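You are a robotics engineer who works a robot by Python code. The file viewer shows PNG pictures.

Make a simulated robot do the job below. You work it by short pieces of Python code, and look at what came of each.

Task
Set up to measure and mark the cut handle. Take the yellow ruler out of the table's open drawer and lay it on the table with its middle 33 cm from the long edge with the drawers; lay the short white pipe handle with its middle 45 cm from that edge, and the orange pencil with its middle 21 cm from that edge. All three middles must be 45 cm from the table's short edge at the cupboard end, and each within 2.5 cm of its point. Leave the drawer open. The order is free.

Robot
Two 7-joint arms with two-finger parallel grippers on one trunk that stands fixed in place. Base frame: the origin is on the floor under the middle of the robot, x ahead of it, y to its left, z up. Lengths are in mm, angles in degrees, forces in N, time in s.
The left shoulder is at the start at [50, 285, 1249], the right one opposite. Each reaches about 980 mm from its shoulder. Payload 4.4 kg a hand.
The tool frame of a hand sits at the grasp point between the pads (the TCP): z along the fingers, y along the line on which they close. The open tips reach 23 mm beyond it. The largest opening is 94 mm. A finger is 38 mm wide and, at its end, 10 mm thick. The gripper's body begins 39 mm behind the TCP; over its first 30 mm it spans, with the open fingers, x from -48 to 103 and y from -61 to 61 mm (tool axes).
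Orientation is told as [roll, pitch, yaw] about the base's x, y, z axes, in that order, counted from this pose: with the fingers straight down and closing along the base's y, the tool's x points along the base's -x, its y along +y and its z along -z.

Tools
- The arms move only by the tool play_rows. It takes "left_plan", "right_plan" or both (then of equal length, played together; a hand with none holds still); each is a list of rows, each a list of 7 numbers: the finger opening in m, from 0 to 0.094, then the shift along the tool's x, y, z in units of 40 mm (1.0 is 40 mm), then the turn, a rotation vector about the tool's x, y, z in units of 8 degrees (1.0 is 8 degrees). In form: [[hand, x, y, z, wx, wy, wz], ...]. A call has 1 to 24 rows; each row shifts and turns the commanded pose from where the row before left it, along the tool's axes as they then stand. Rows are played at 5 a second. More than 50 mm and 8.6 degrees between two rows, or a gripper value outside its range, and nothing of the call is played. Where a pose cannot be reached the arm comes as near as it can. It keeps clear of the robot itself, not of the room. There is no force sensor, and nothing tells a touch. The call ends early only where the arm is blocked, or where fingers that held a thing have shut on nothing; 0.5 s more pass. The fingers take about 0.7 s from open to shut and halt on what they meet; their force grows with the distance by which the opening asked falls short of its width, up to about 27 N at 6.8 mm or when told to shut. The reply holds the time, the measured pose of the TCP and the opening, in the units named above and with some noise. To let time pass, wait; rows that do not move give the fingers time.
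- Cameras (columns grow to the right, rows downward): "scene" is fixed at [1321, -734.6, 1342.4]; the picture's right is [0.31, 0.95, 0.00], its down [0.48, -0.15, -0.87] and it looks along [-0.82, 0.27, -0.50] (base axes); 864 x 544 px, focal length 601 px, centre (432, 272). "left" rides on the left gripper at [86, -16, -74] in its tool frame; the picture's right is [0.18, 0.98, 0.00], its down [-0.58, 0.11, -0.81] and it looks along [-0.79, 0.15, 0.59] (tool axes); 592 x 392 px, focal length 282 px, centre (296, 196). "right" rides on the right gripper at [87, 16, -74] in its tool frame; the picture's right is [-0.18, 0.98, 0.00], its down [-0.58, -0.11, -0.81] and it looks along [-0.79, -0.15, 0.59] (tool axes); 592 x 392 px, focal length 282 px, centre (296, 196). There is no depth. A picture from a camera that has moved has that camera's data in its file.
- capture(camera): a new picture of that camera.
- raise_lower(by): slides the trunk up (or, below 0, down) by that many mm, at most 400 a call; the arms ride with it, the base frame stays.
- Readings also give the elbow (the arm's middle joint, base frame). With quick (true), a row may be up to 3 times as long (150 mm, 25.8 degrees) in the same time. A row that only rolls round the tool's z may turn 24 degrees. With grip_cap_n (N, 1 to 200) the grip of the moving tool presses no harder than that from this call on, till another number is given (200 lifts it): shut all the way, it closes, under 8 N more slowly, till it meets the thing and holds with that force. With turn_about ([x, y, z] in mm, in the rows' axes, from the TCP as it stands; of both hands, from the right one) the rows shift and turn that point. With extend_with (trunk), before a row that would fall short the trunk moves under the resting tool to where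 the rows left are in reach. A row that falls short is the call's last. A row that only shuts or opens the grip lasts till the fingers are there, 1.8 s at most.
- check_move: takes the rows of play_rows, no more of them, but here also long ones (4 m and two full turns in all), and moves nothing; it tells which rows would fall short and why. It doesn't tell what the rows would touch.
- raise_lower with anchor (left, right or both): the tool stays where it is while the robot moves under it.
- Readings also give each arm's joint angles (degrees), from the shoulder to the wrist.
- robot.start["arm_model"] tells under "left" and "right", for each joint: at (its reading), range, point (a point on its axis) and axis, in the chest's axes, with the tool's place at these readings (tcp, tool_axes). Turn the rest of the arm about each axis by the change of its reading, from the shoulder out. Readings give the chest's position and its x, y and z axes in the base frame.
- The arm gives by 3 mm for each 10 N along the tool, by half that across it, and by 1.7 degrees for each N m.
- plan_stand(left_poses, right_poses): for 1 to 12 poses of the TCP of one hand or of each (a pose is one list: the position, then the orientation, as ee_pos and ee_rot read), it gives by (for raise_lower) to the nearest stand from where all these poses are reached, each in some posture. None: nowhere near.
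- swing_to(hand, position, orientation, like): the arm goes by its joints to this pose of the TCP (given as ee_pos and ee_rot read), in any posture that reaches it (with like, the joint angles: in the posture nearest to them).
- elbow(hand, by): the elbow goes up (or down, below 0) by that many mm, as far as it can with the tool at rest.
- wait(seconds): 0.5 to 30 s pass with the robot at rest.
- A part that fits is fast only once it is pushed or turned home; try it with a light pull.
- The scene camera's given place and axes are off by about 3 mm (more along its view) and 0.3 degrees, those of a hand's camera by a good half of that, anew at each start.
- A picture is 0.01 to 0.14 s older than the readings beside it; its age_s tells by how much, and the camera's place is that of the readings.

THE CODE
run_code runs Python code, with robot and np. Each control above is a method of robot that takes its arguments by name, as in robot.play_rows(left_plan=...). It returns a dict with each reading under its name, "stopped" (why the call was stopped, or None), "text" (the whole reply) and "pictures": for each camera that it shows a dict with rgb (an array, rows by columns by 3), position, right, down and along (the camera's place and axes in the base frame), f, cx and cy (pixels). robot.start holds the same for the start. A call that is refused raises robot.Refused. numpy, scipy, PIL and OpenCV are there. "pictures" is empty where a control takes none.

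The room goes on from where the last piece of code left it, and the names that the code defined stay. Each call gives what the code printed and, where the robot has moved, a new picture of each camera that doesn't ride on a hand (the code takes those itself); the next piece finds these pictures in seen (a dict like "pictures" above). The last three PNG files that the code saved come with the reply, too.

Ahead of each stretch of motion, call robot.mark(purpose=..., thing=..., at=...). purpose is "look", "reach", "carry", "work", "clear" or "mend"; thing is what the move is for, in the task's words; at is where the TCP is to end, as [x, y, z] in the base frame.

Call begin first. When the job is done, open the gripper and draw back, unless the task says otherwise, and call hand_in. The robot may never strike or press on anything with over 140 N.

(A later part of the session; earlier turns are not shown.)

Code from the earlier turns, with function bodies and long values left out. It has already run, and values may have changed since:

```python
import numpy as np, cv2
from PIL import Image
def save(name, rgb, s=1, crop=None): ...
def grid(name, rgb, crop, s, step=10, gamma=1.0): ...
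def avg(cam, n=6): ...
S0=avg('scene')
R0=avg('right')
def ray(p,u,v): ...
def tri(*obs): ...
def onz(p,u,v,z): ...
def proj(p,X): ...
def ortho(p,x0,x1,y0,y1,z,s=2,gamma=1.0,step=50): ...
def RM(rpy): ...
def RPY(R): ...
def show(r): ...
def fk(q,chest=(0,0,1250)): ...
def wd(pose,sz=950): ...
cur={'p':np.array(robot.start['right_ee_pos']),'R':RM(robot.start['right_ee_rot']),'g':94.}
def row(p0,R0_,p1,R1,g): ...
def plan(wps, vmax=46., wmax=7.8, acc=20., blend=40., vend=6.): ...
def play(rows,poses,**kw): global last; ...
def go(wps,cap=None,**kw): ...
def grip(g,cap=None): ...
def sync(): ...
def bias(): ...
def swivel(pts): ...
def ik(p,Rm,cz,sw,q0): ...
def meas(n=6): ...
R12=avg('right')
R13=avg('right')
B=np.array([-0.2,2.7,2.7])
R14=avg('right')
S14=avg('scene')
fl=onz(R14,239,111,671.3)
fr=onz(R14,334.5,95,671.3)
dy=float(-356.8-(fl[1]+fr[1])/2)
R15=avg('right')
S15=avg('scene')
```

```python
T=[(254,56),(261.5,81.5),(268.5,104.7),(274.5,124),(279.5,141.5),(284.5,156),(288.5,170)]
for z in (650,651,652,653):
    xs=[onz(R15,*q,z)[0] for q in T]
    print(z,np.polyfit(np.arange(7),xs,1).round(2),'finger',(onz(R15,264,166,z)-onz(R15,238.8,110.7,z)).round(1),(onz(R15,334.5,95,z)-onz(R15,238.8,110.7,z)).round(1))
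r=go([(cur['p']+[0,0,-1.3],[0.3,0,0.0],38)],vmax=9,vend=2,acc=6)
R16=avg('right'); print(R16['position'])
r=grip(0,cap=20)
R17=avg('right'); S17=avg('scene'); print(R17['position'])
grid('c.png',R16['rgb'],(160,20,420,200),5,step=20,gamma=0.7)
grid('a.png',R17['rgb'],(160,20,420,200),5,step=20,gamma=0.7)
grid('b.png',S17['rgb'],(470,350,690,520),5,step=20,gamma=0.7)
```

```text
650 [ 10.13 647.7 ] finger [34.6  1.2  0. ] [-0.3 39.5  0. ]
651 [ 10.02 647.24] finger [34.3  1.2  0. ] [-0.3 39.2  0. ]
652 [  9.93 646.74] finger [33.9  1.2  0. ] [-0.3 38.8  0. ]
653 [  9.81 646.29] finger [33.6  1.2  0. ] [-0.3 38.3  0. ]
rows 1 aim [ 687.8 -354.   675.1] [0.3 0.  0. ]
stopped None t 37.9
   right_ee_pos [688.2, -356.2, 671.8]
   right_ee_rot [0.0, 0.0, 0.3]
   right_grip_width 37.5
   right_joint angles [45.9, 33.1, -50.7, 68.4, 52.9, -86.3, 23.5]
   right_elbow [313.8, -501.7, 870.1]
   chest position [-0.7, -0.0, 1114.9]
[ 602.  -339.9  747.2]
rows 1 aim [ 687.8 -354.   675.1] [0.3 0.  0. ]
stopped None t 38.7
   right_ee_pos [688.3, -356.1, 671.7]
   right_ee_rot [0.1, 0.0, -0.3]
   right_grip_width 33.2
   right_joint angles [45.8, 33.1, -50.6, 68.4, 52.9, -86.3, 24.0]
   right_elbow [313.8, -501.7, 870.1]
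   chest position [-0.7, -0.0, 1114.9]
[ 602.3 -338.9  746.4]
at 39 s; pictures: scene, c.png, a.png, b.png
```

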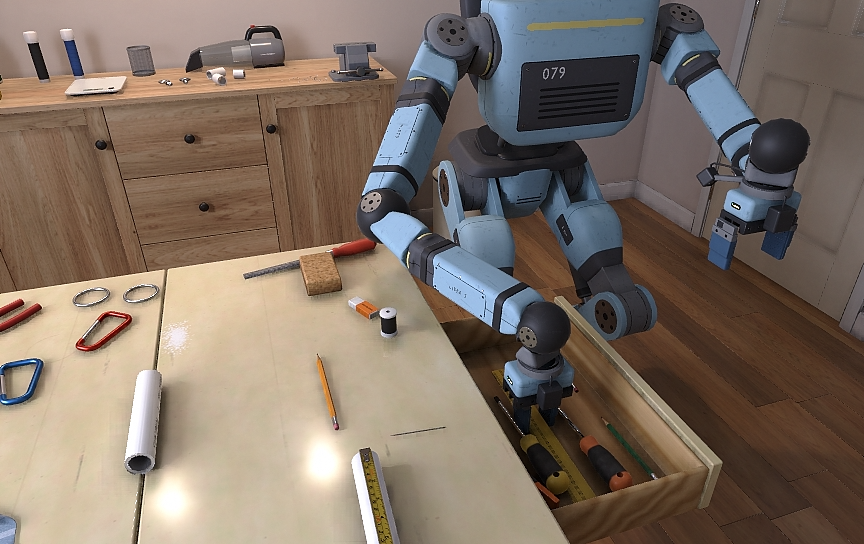

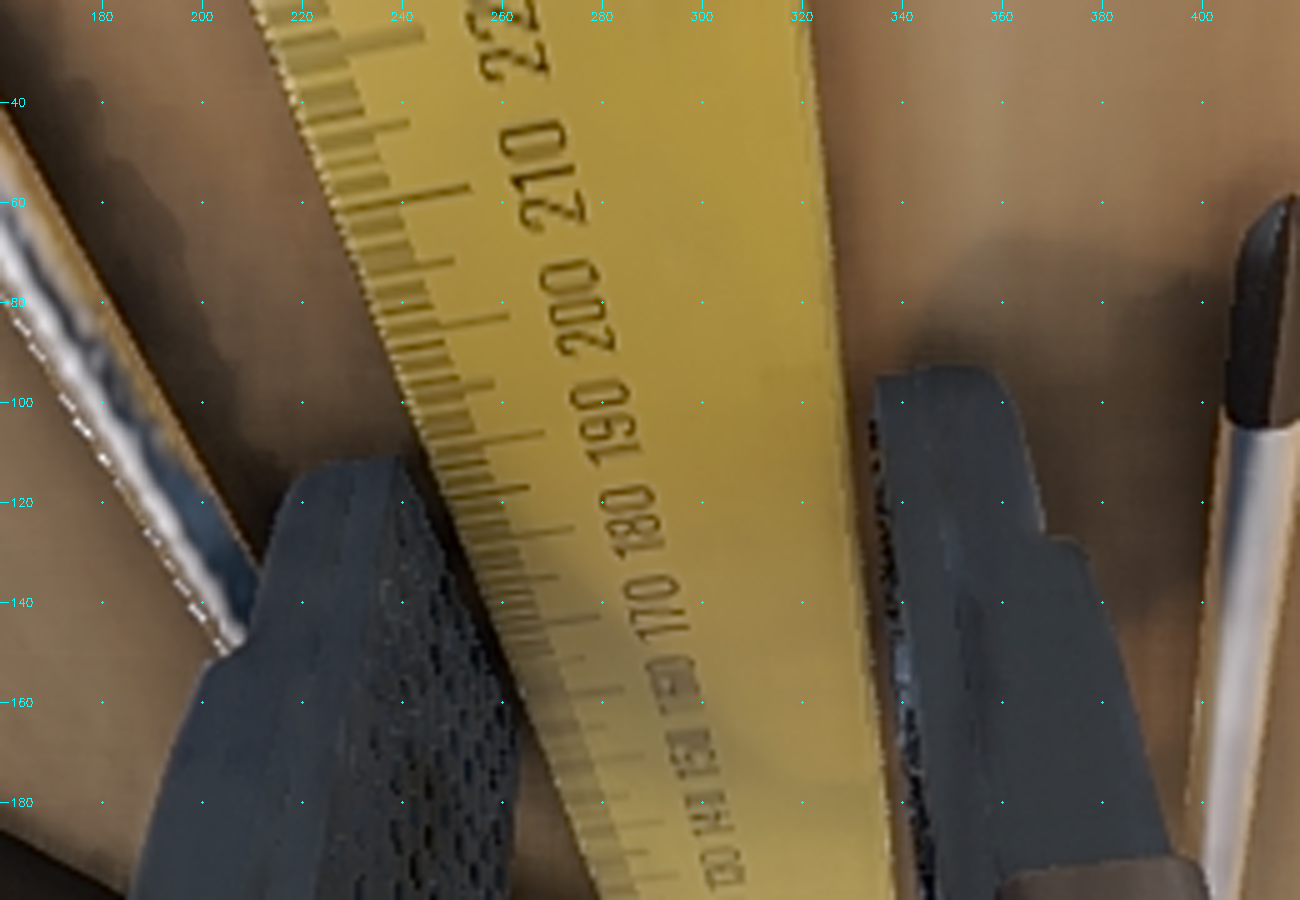

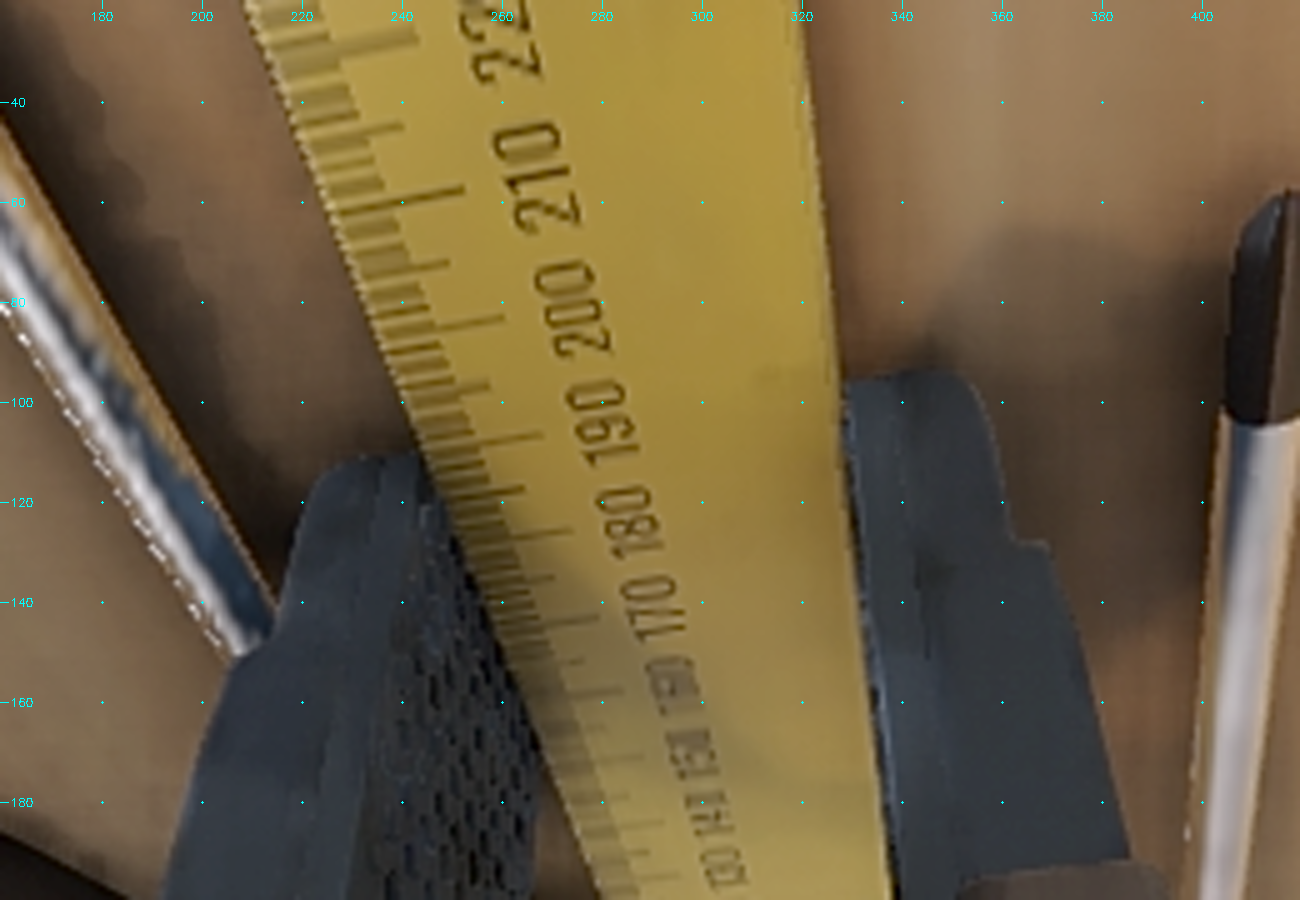

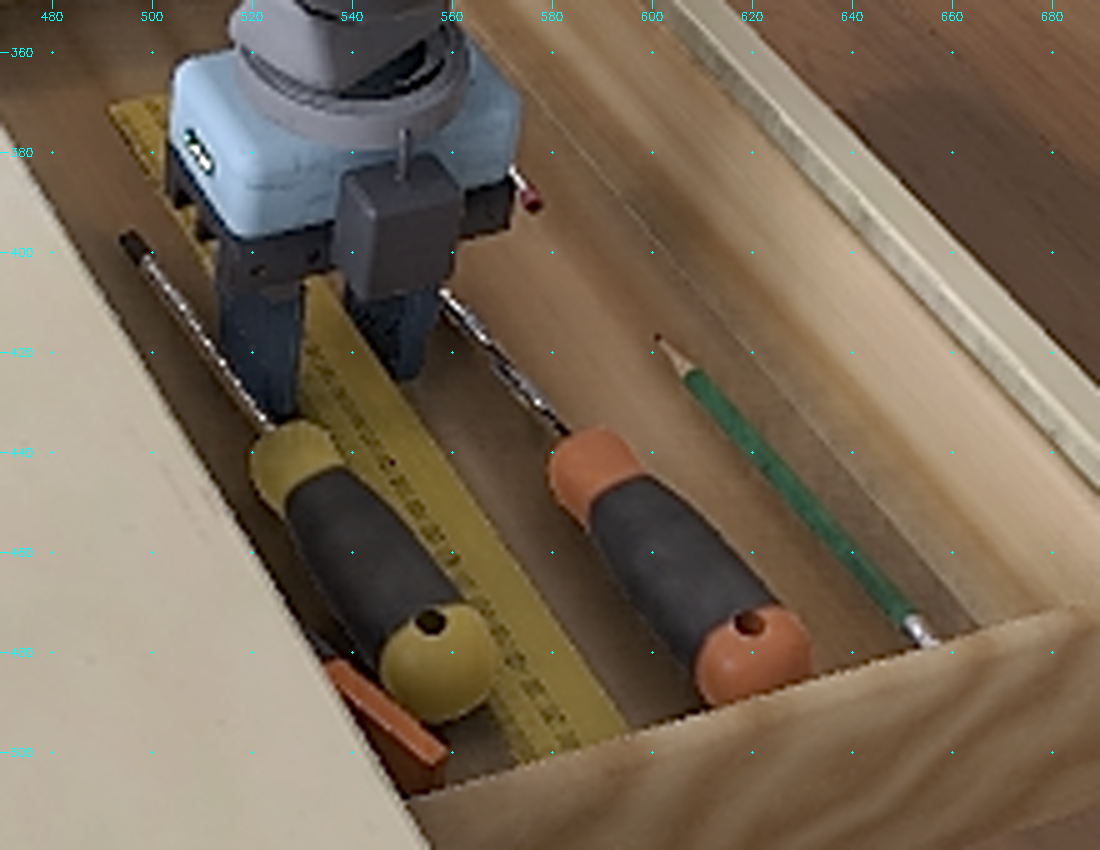

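```python
robot.mark(purpose='carry',thing='yellow ruler',at=[618,-792,783])
p0=cur['p'].copy()
r=go([(p0+[0,7.5,7],[0.3,0,0],0),(p0+[0,8.5,42],[0.3,0,0],0)],vmax=14,vend=7,acc=7,blend=4)
R18=avg('right'); S18=avg('scene')
grid('a.png',R18['rgb'],(160,20,420,200),5,step=20,gamma=0.7)
grid('b.png',S18['rgb'],(470,330,690,520),5,step=20,gamma=0.7)
```

```text
rows 5 aim [ 687.8 -345.5  717.1] [0.3 0.  0. ]
stopped None t 40.2
   right_ee_pos [687.8, -348.6, 713.6]
   right_ee_rot [0.0, 0.0, -0.3]
   right_grip_width 33.2
   right_joint angles [47.4, 34.1, -49.6, 72.8, 53.7, -90.9, 26.1]
   right_elbow [321.4, -509.2, 884.1]
   chest position [-0.7, -0.0, 1114.9]
at 40 s; pictures: scene, a.png, b.png
```

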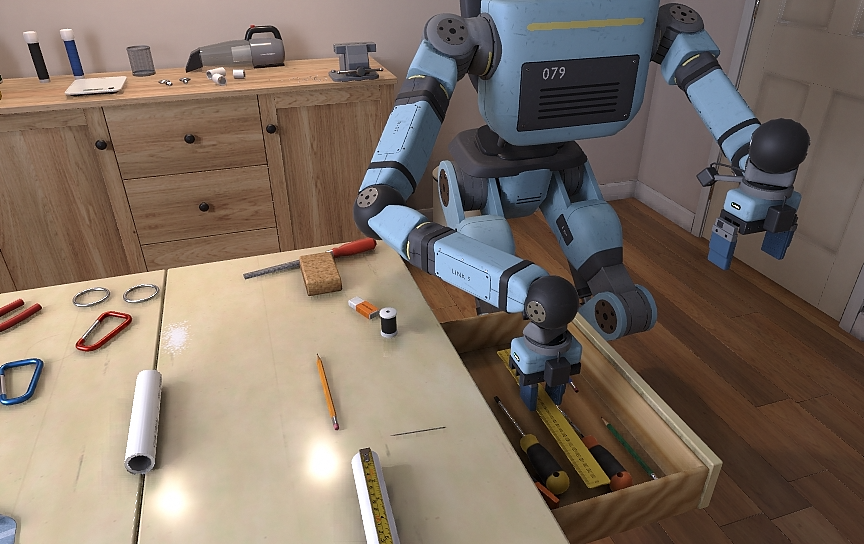

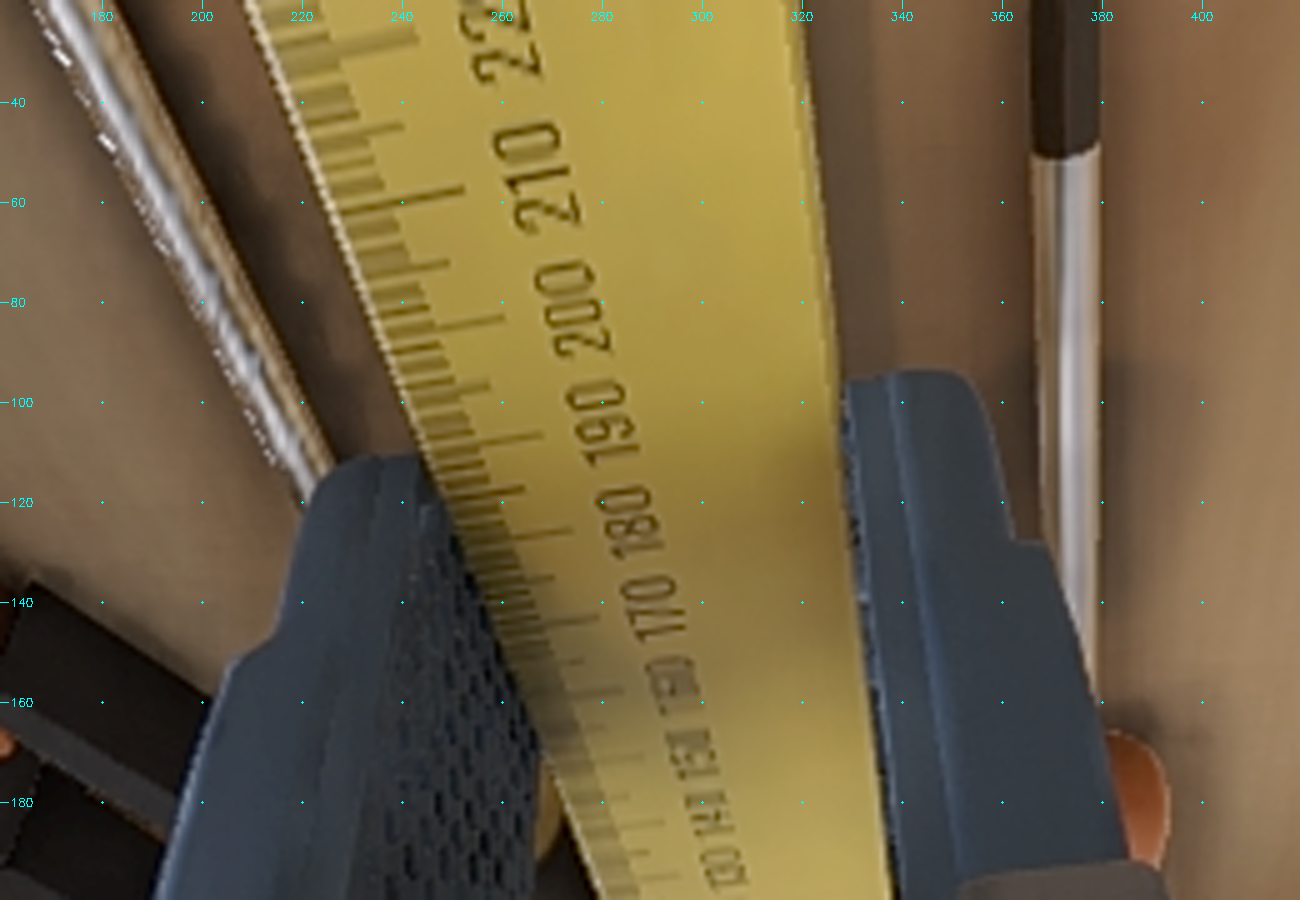

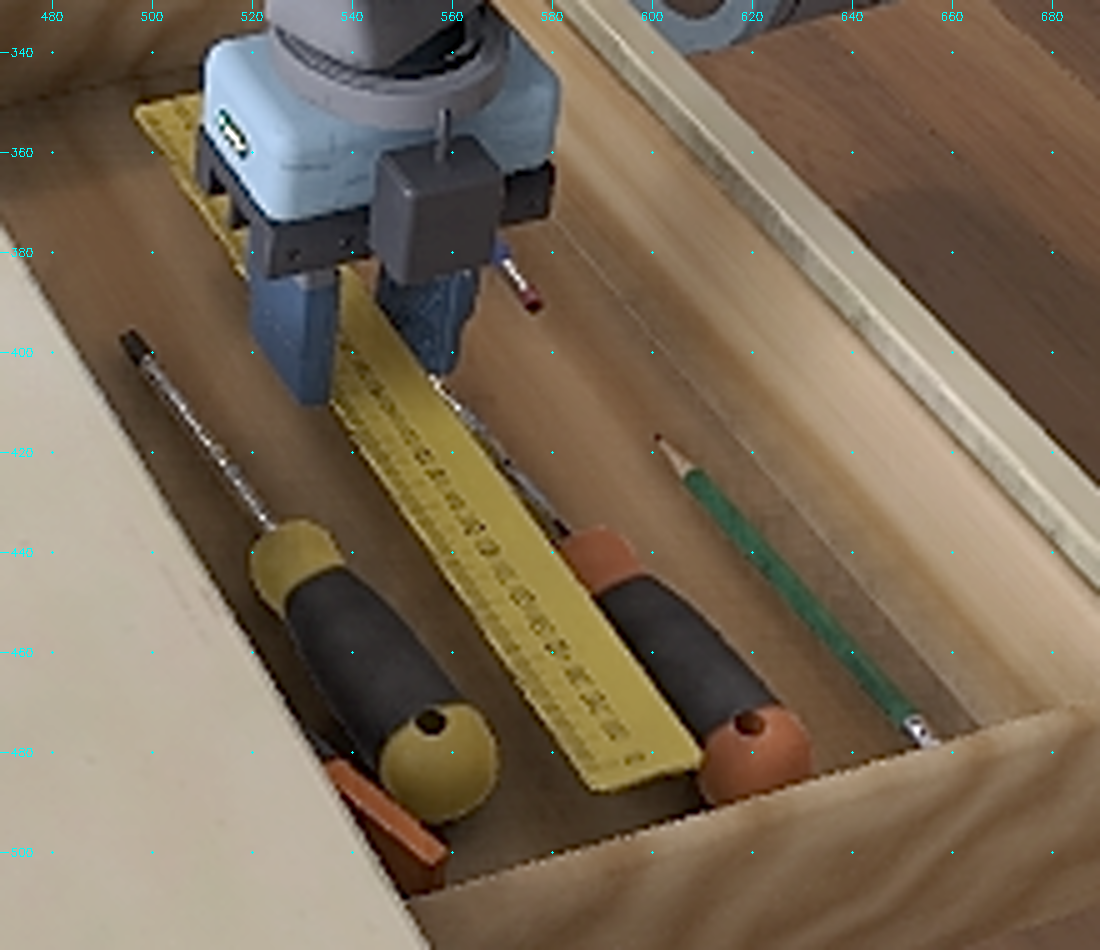

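```python
B=np.array([0,2.7,3.2])
robot.mark(purpose='carry',thing='yellow ruler',at=[618,-792,783])
r=go([(np.array([684,-362,858])+B,[0.3,0,0],0),(np.array([618,-790,858])+B,[0.3,0,0],0),(np.array([618,-792,787])+B,[0.3,0,0],0)],vmax=42,vend=4,acc=16,blend=60)
R19=avg('right'); S19=avg('scene')
grid('a.png',R19['rgb'],(160,20,420,200),5,step=20)
grid('b.png',S19['rgb'],(100,300,420,520),4,step=20)
```

```text
rows 19 aim [ 618.  -789.3  790.2] [0.3 0.  0. ]
stopped None t 44.2
   right_ee_pos [617.7, -790.4, 788.6]
   right_ee_rot [0.0, 0.0, -0.3]
   right_grip_width 33.2
   right_joint angles [52.4, 56.2, -38.7, 43.0, 63.0, -87.5, -21.5]
   right_elbow [252.9, -626.4, 976.1]
   chest position [-0.6, -0.1, 1114.8]
at 44 s; pictures: scene, a.png, b.png
```

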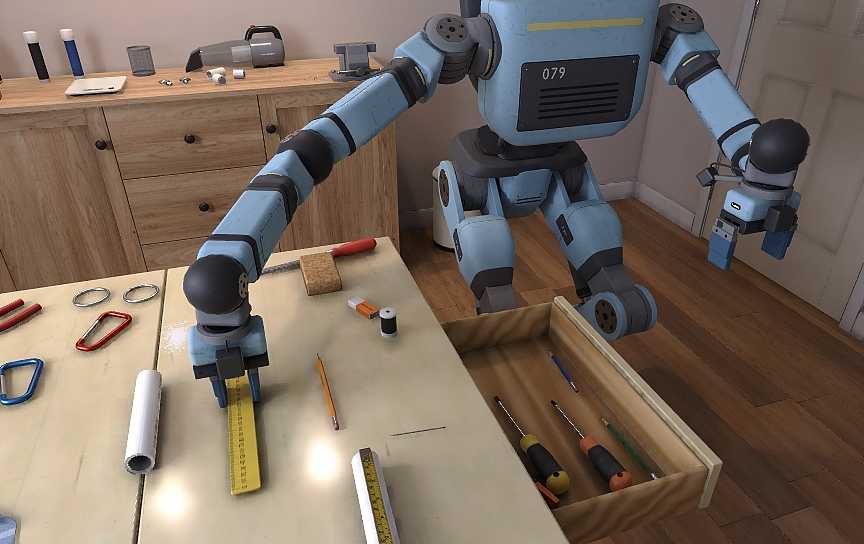

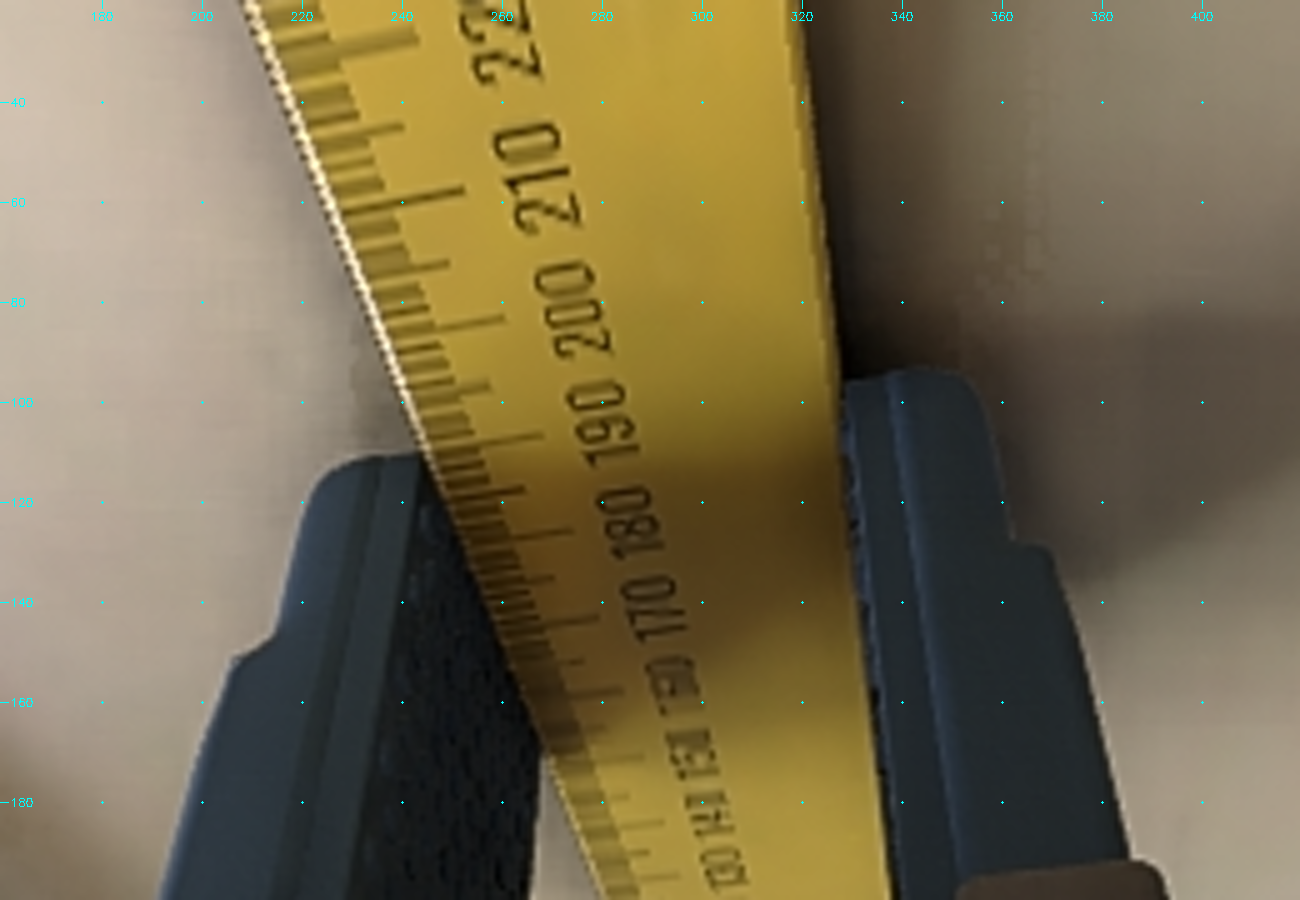

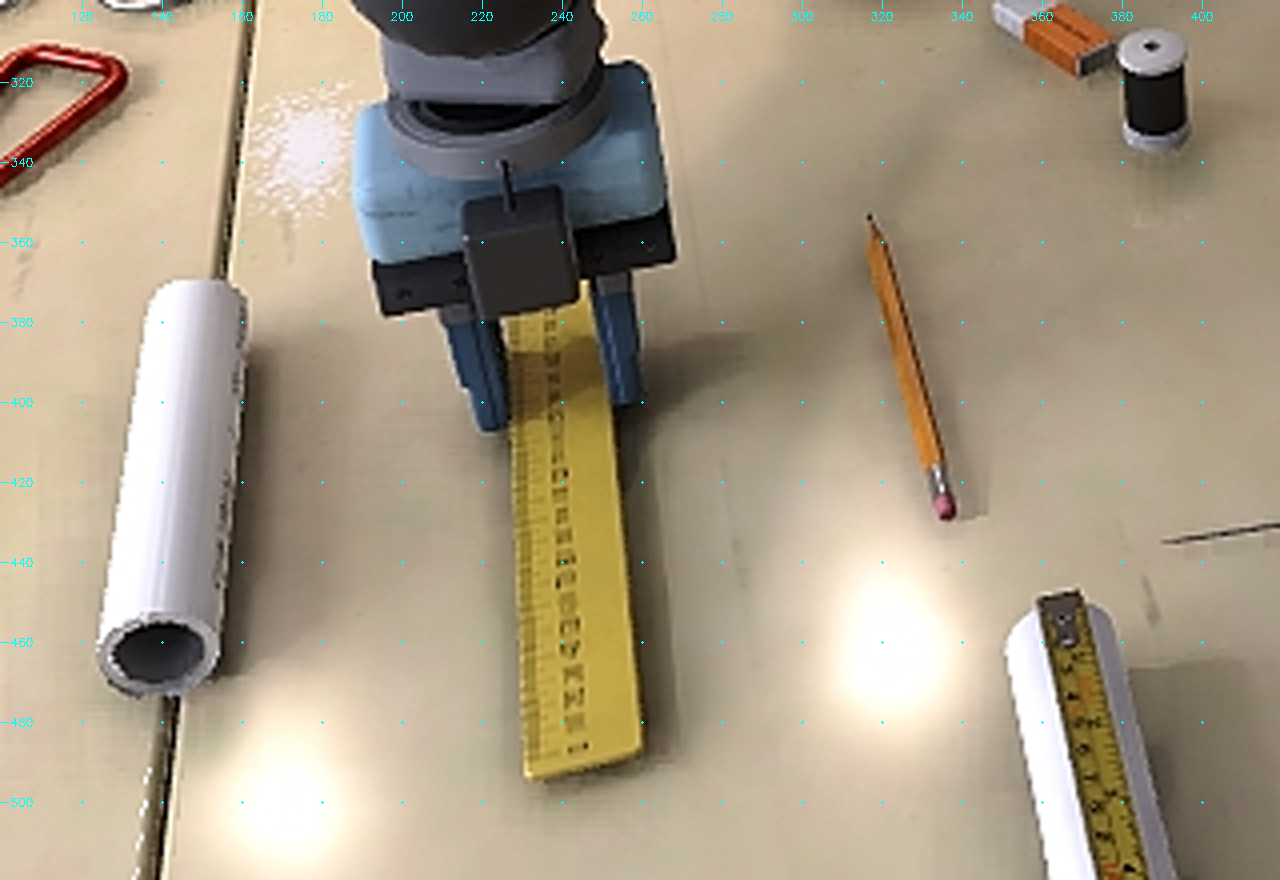

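```python
r=go([(cur['p']+[0,-1,-5.5],[0.3,0,0.2],0)],vmax=5,vend=2,acc=6)
if r:
    robot.mark(purpose='clear',thing='yellow ruler',at=[540,-700,950])
    r=grip(50)
if r:
    p0=cur['p'].copy()
    r=go([(p0+[-3,0,60],[0,0,0],50),([540,-700,950],[0,0,0],94)],vmax=44,blend=30)
S20=avg('scene')
grid('b.png',S20['rgb'],(100,300,420,520),4,step=20)
Image.fromarray(ortho(S20,150,1000,-1050,-400,761,1.5)).save('a.png')
Image.fromarray(np.clip(np.abs(S20['rgb'].astype(int)-S0['rgb'].astype(int))*3,0,255).astype(np.uint8)).resize((1728,1088)).save('c.png')
```

```text
rows 2 aim [ 618.  -790.3  784.7] [ 0.3 -0.   0.2]
stopped None t 45.0
   right_ee_pos [618.0, -791.7, 783.2]
   right_ee_rot [-0.1, -0.1, 0.3]
   right_grip_width 33.2
   right_joint angles [52.2, 55.8, -38.7, 42.4, 62.9, -87.0, -22.3]
   right_elbow [254.0, -626.5, 976.6]
   chest position [-0.8, 0.1, 1114.8]
rows 1 aim [ 618.  -790.3  784.7] [ 0.3 -0.   0.2]
stopped None t 45.5
   right_ee_pos [618.0, -791.7, 783.1]
   right_ee_rot [-0.1, -0.1, 0.3]
   right_grip_width 50.2
   right_joint angles [52.2, 55.9, -38.7, 42.5, 63.0, -87.0, -22.2]
   right_elbow [254.3, -625.8, 973.1]
   chest position [-0.7, -0.0, 1114.7]
rows 8 aim [ 540. -700.  950.] [0. 0. 0.]
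stopped None t 47.6
   right_ee_pos [539.9, -700.5, 949.2]
   right_ee_rot [-0.3, -0.1, 0.1]
   right_grip_width 94.1
   right_joint angles [44.5, 75.2, -33.2, 82.9, 77.6, -100.5, 0.9]
   right_elbow [145.9, -690.0, 1043.5]
   chest position [-0.6, -0.1, 1114.6]
at 48 s; pictures: scene, b.png, a.png, c.png
```

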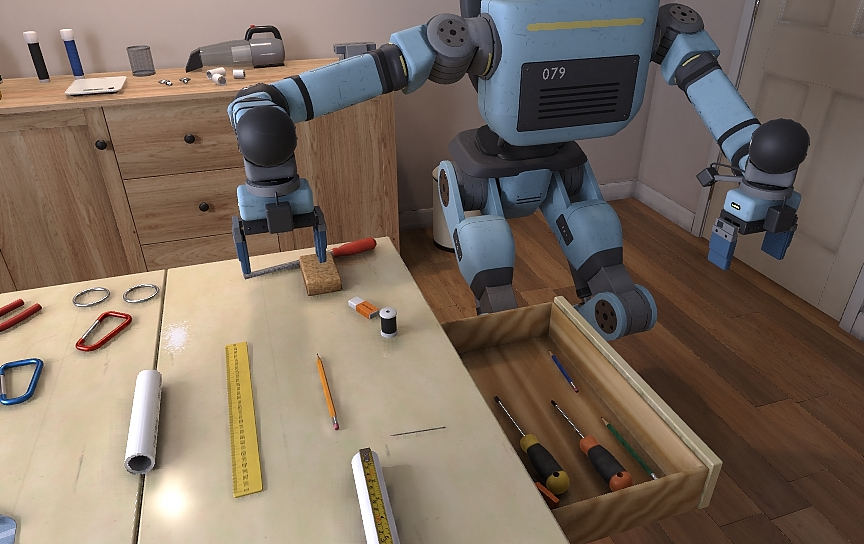

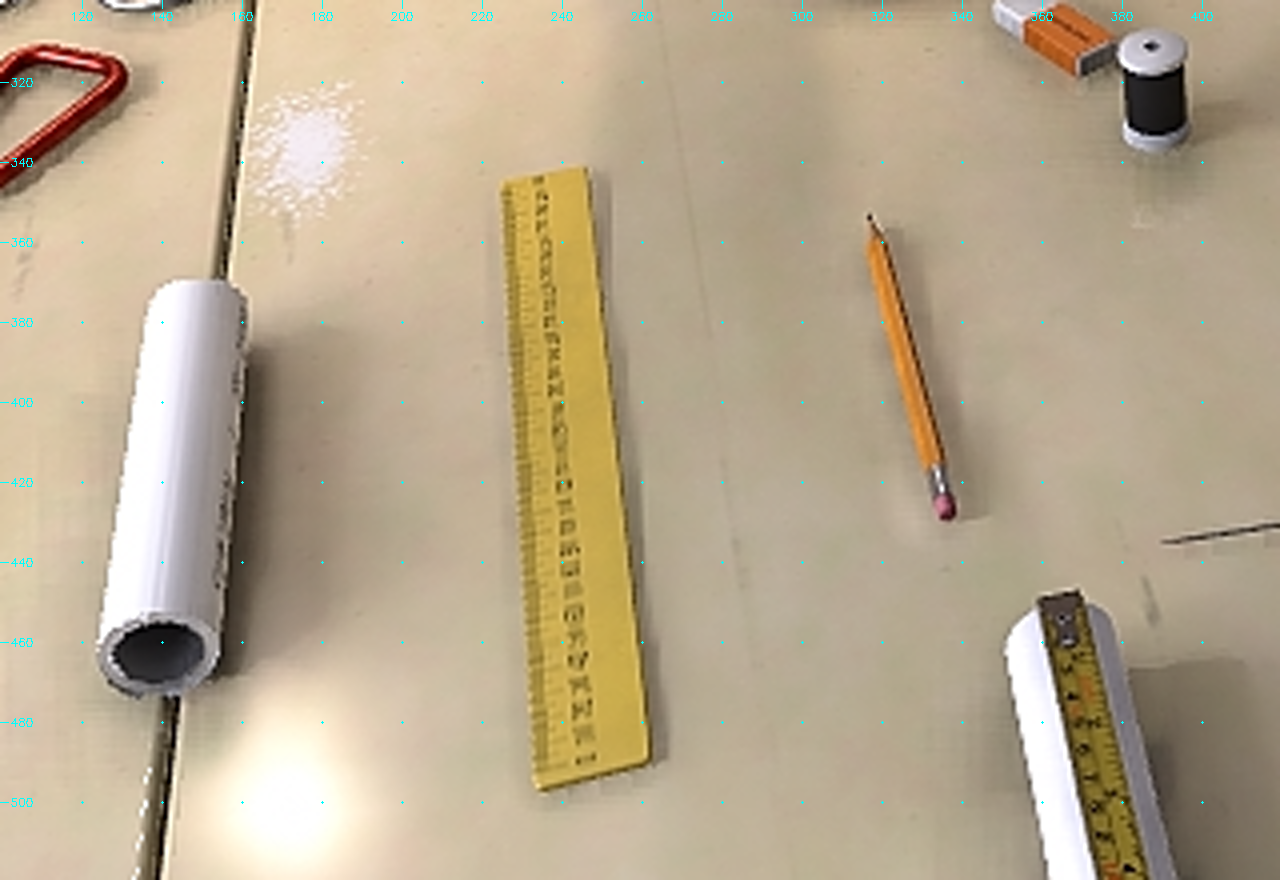

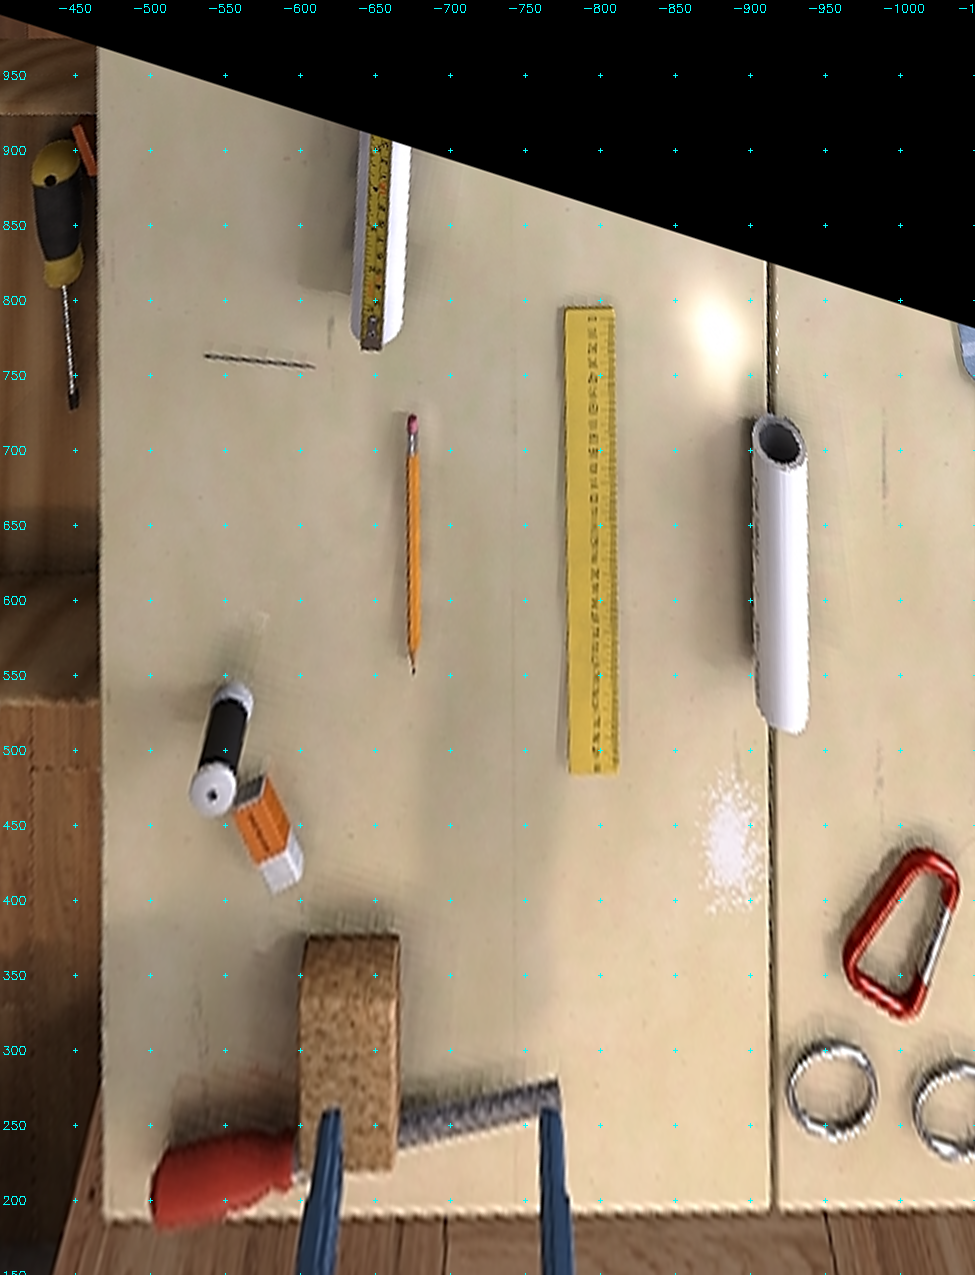

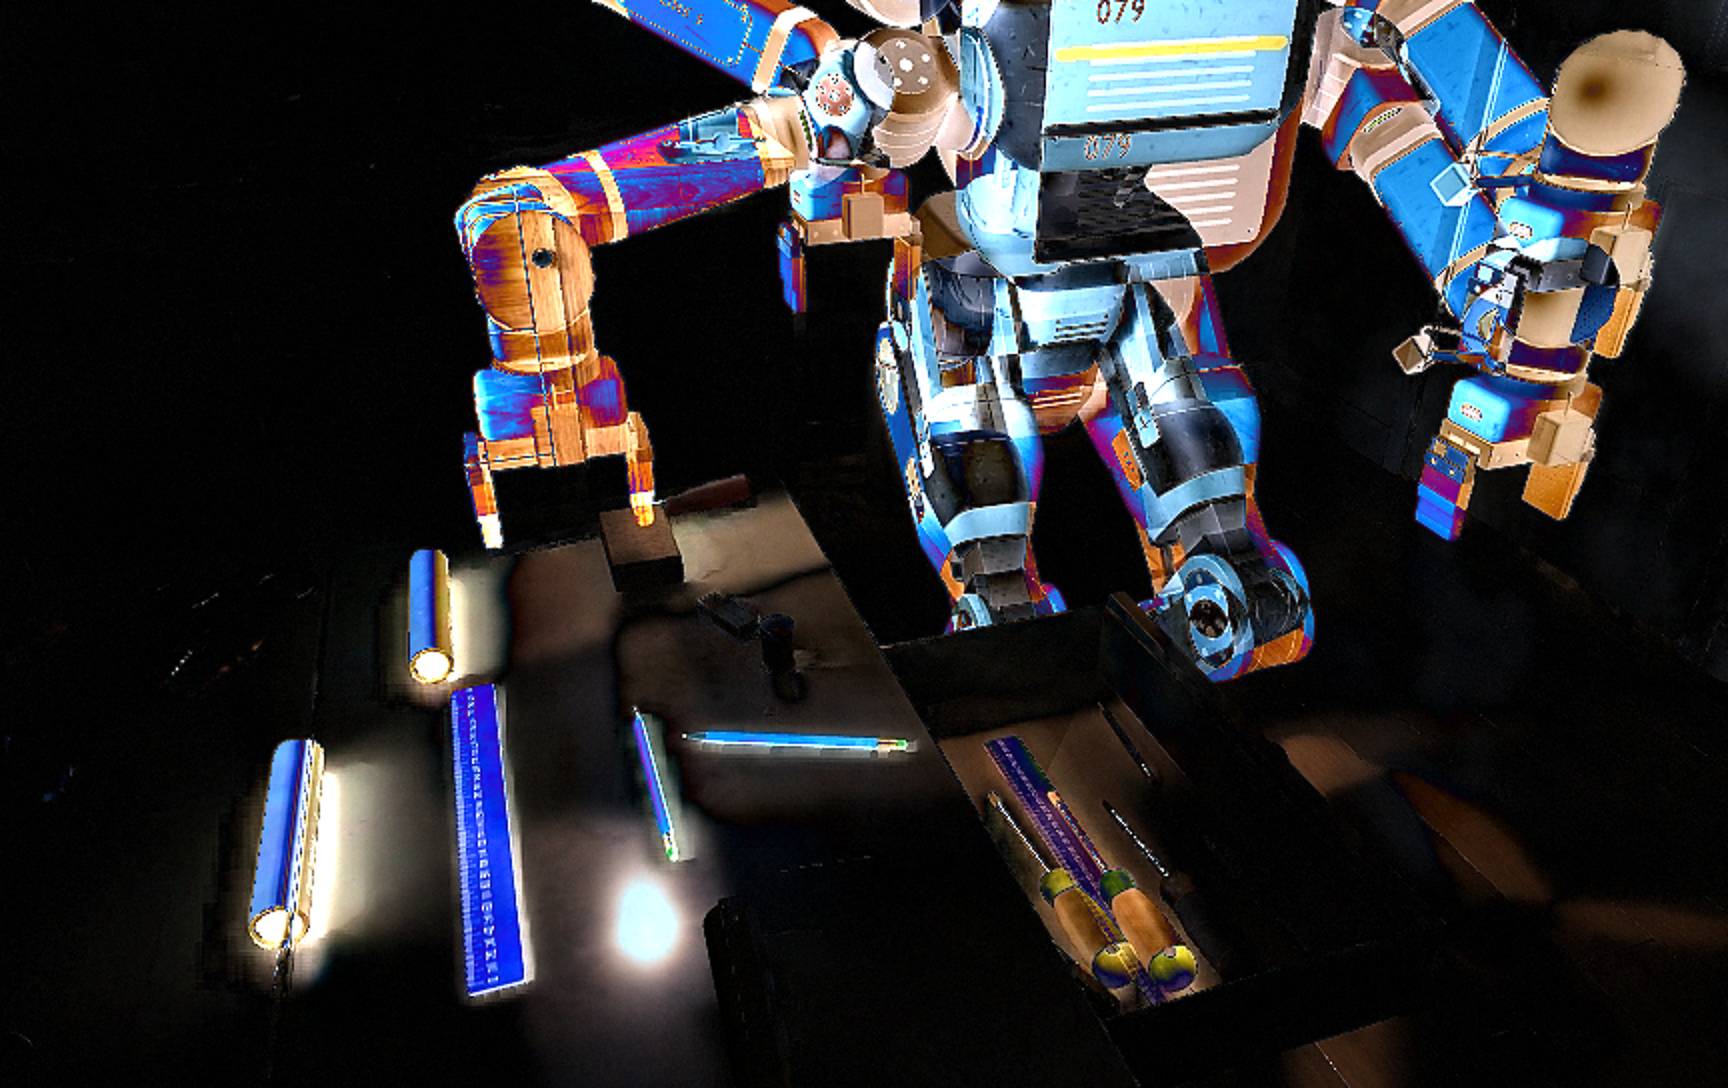

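```python
LE=np.array([onz(S20,*q,760) for q in [(400,255),(440,322.5),(469.5,375),(550,509),(570,543)]])
SE=np.array([onz(S20,*q,760) for q in [(388,236),(180,266.5),(280,251.5),(330,244.5),(0,293)]])
le=np.polyfit(LE[:,0],LE[:,1],1); se_=np.polyfit(SE[:,1],SE[:,0],1)
mids={'ruler':np.mean([onz(S20,*q,762.5) for q in [(224.5,345),(246.5,341),(233,496),(262,489)]],0),
 'pipe':(onz(S20,139.3,463,776.5)+onz(S20,149.5,369.3,793))/2,
 'pencil':(onz(S20,317,353,764)+onz(S20,336,427.5,764))/2}
for k,m in mids.items(): print(k,m.round(1),'from long edge',round(np.polyval(le,m[0])-m[1],1),'from short edge',round(m[0]-np.polyval(se_,m[1]),1))
now=(onz(S20,555.5,474,679.4)+onz(S20,494.5,396,655))/2; was=(onz(S0,584.3,475.5,682.6)+onz(S0,524.5,395.5,658))/2
print('screwdriver middle moved',np.linalg.norm(now-was).round(1))
```

```text
ruler [ 640.4 -794.1  762.5] from long edge 329.2 from short edge 451.0
pipe [ 639.6 -912.8  784.8] from long edge 447.9 from short edge 448.8
pencil [ 638.6 -675.3  764. ] from long edge 210.5 from short edge 450.5
screwdriver middle moved 44.5
at 48 s; pictures: none, as the robot has not moved
```

Request:
hand_in()

```text
Handed in.
```

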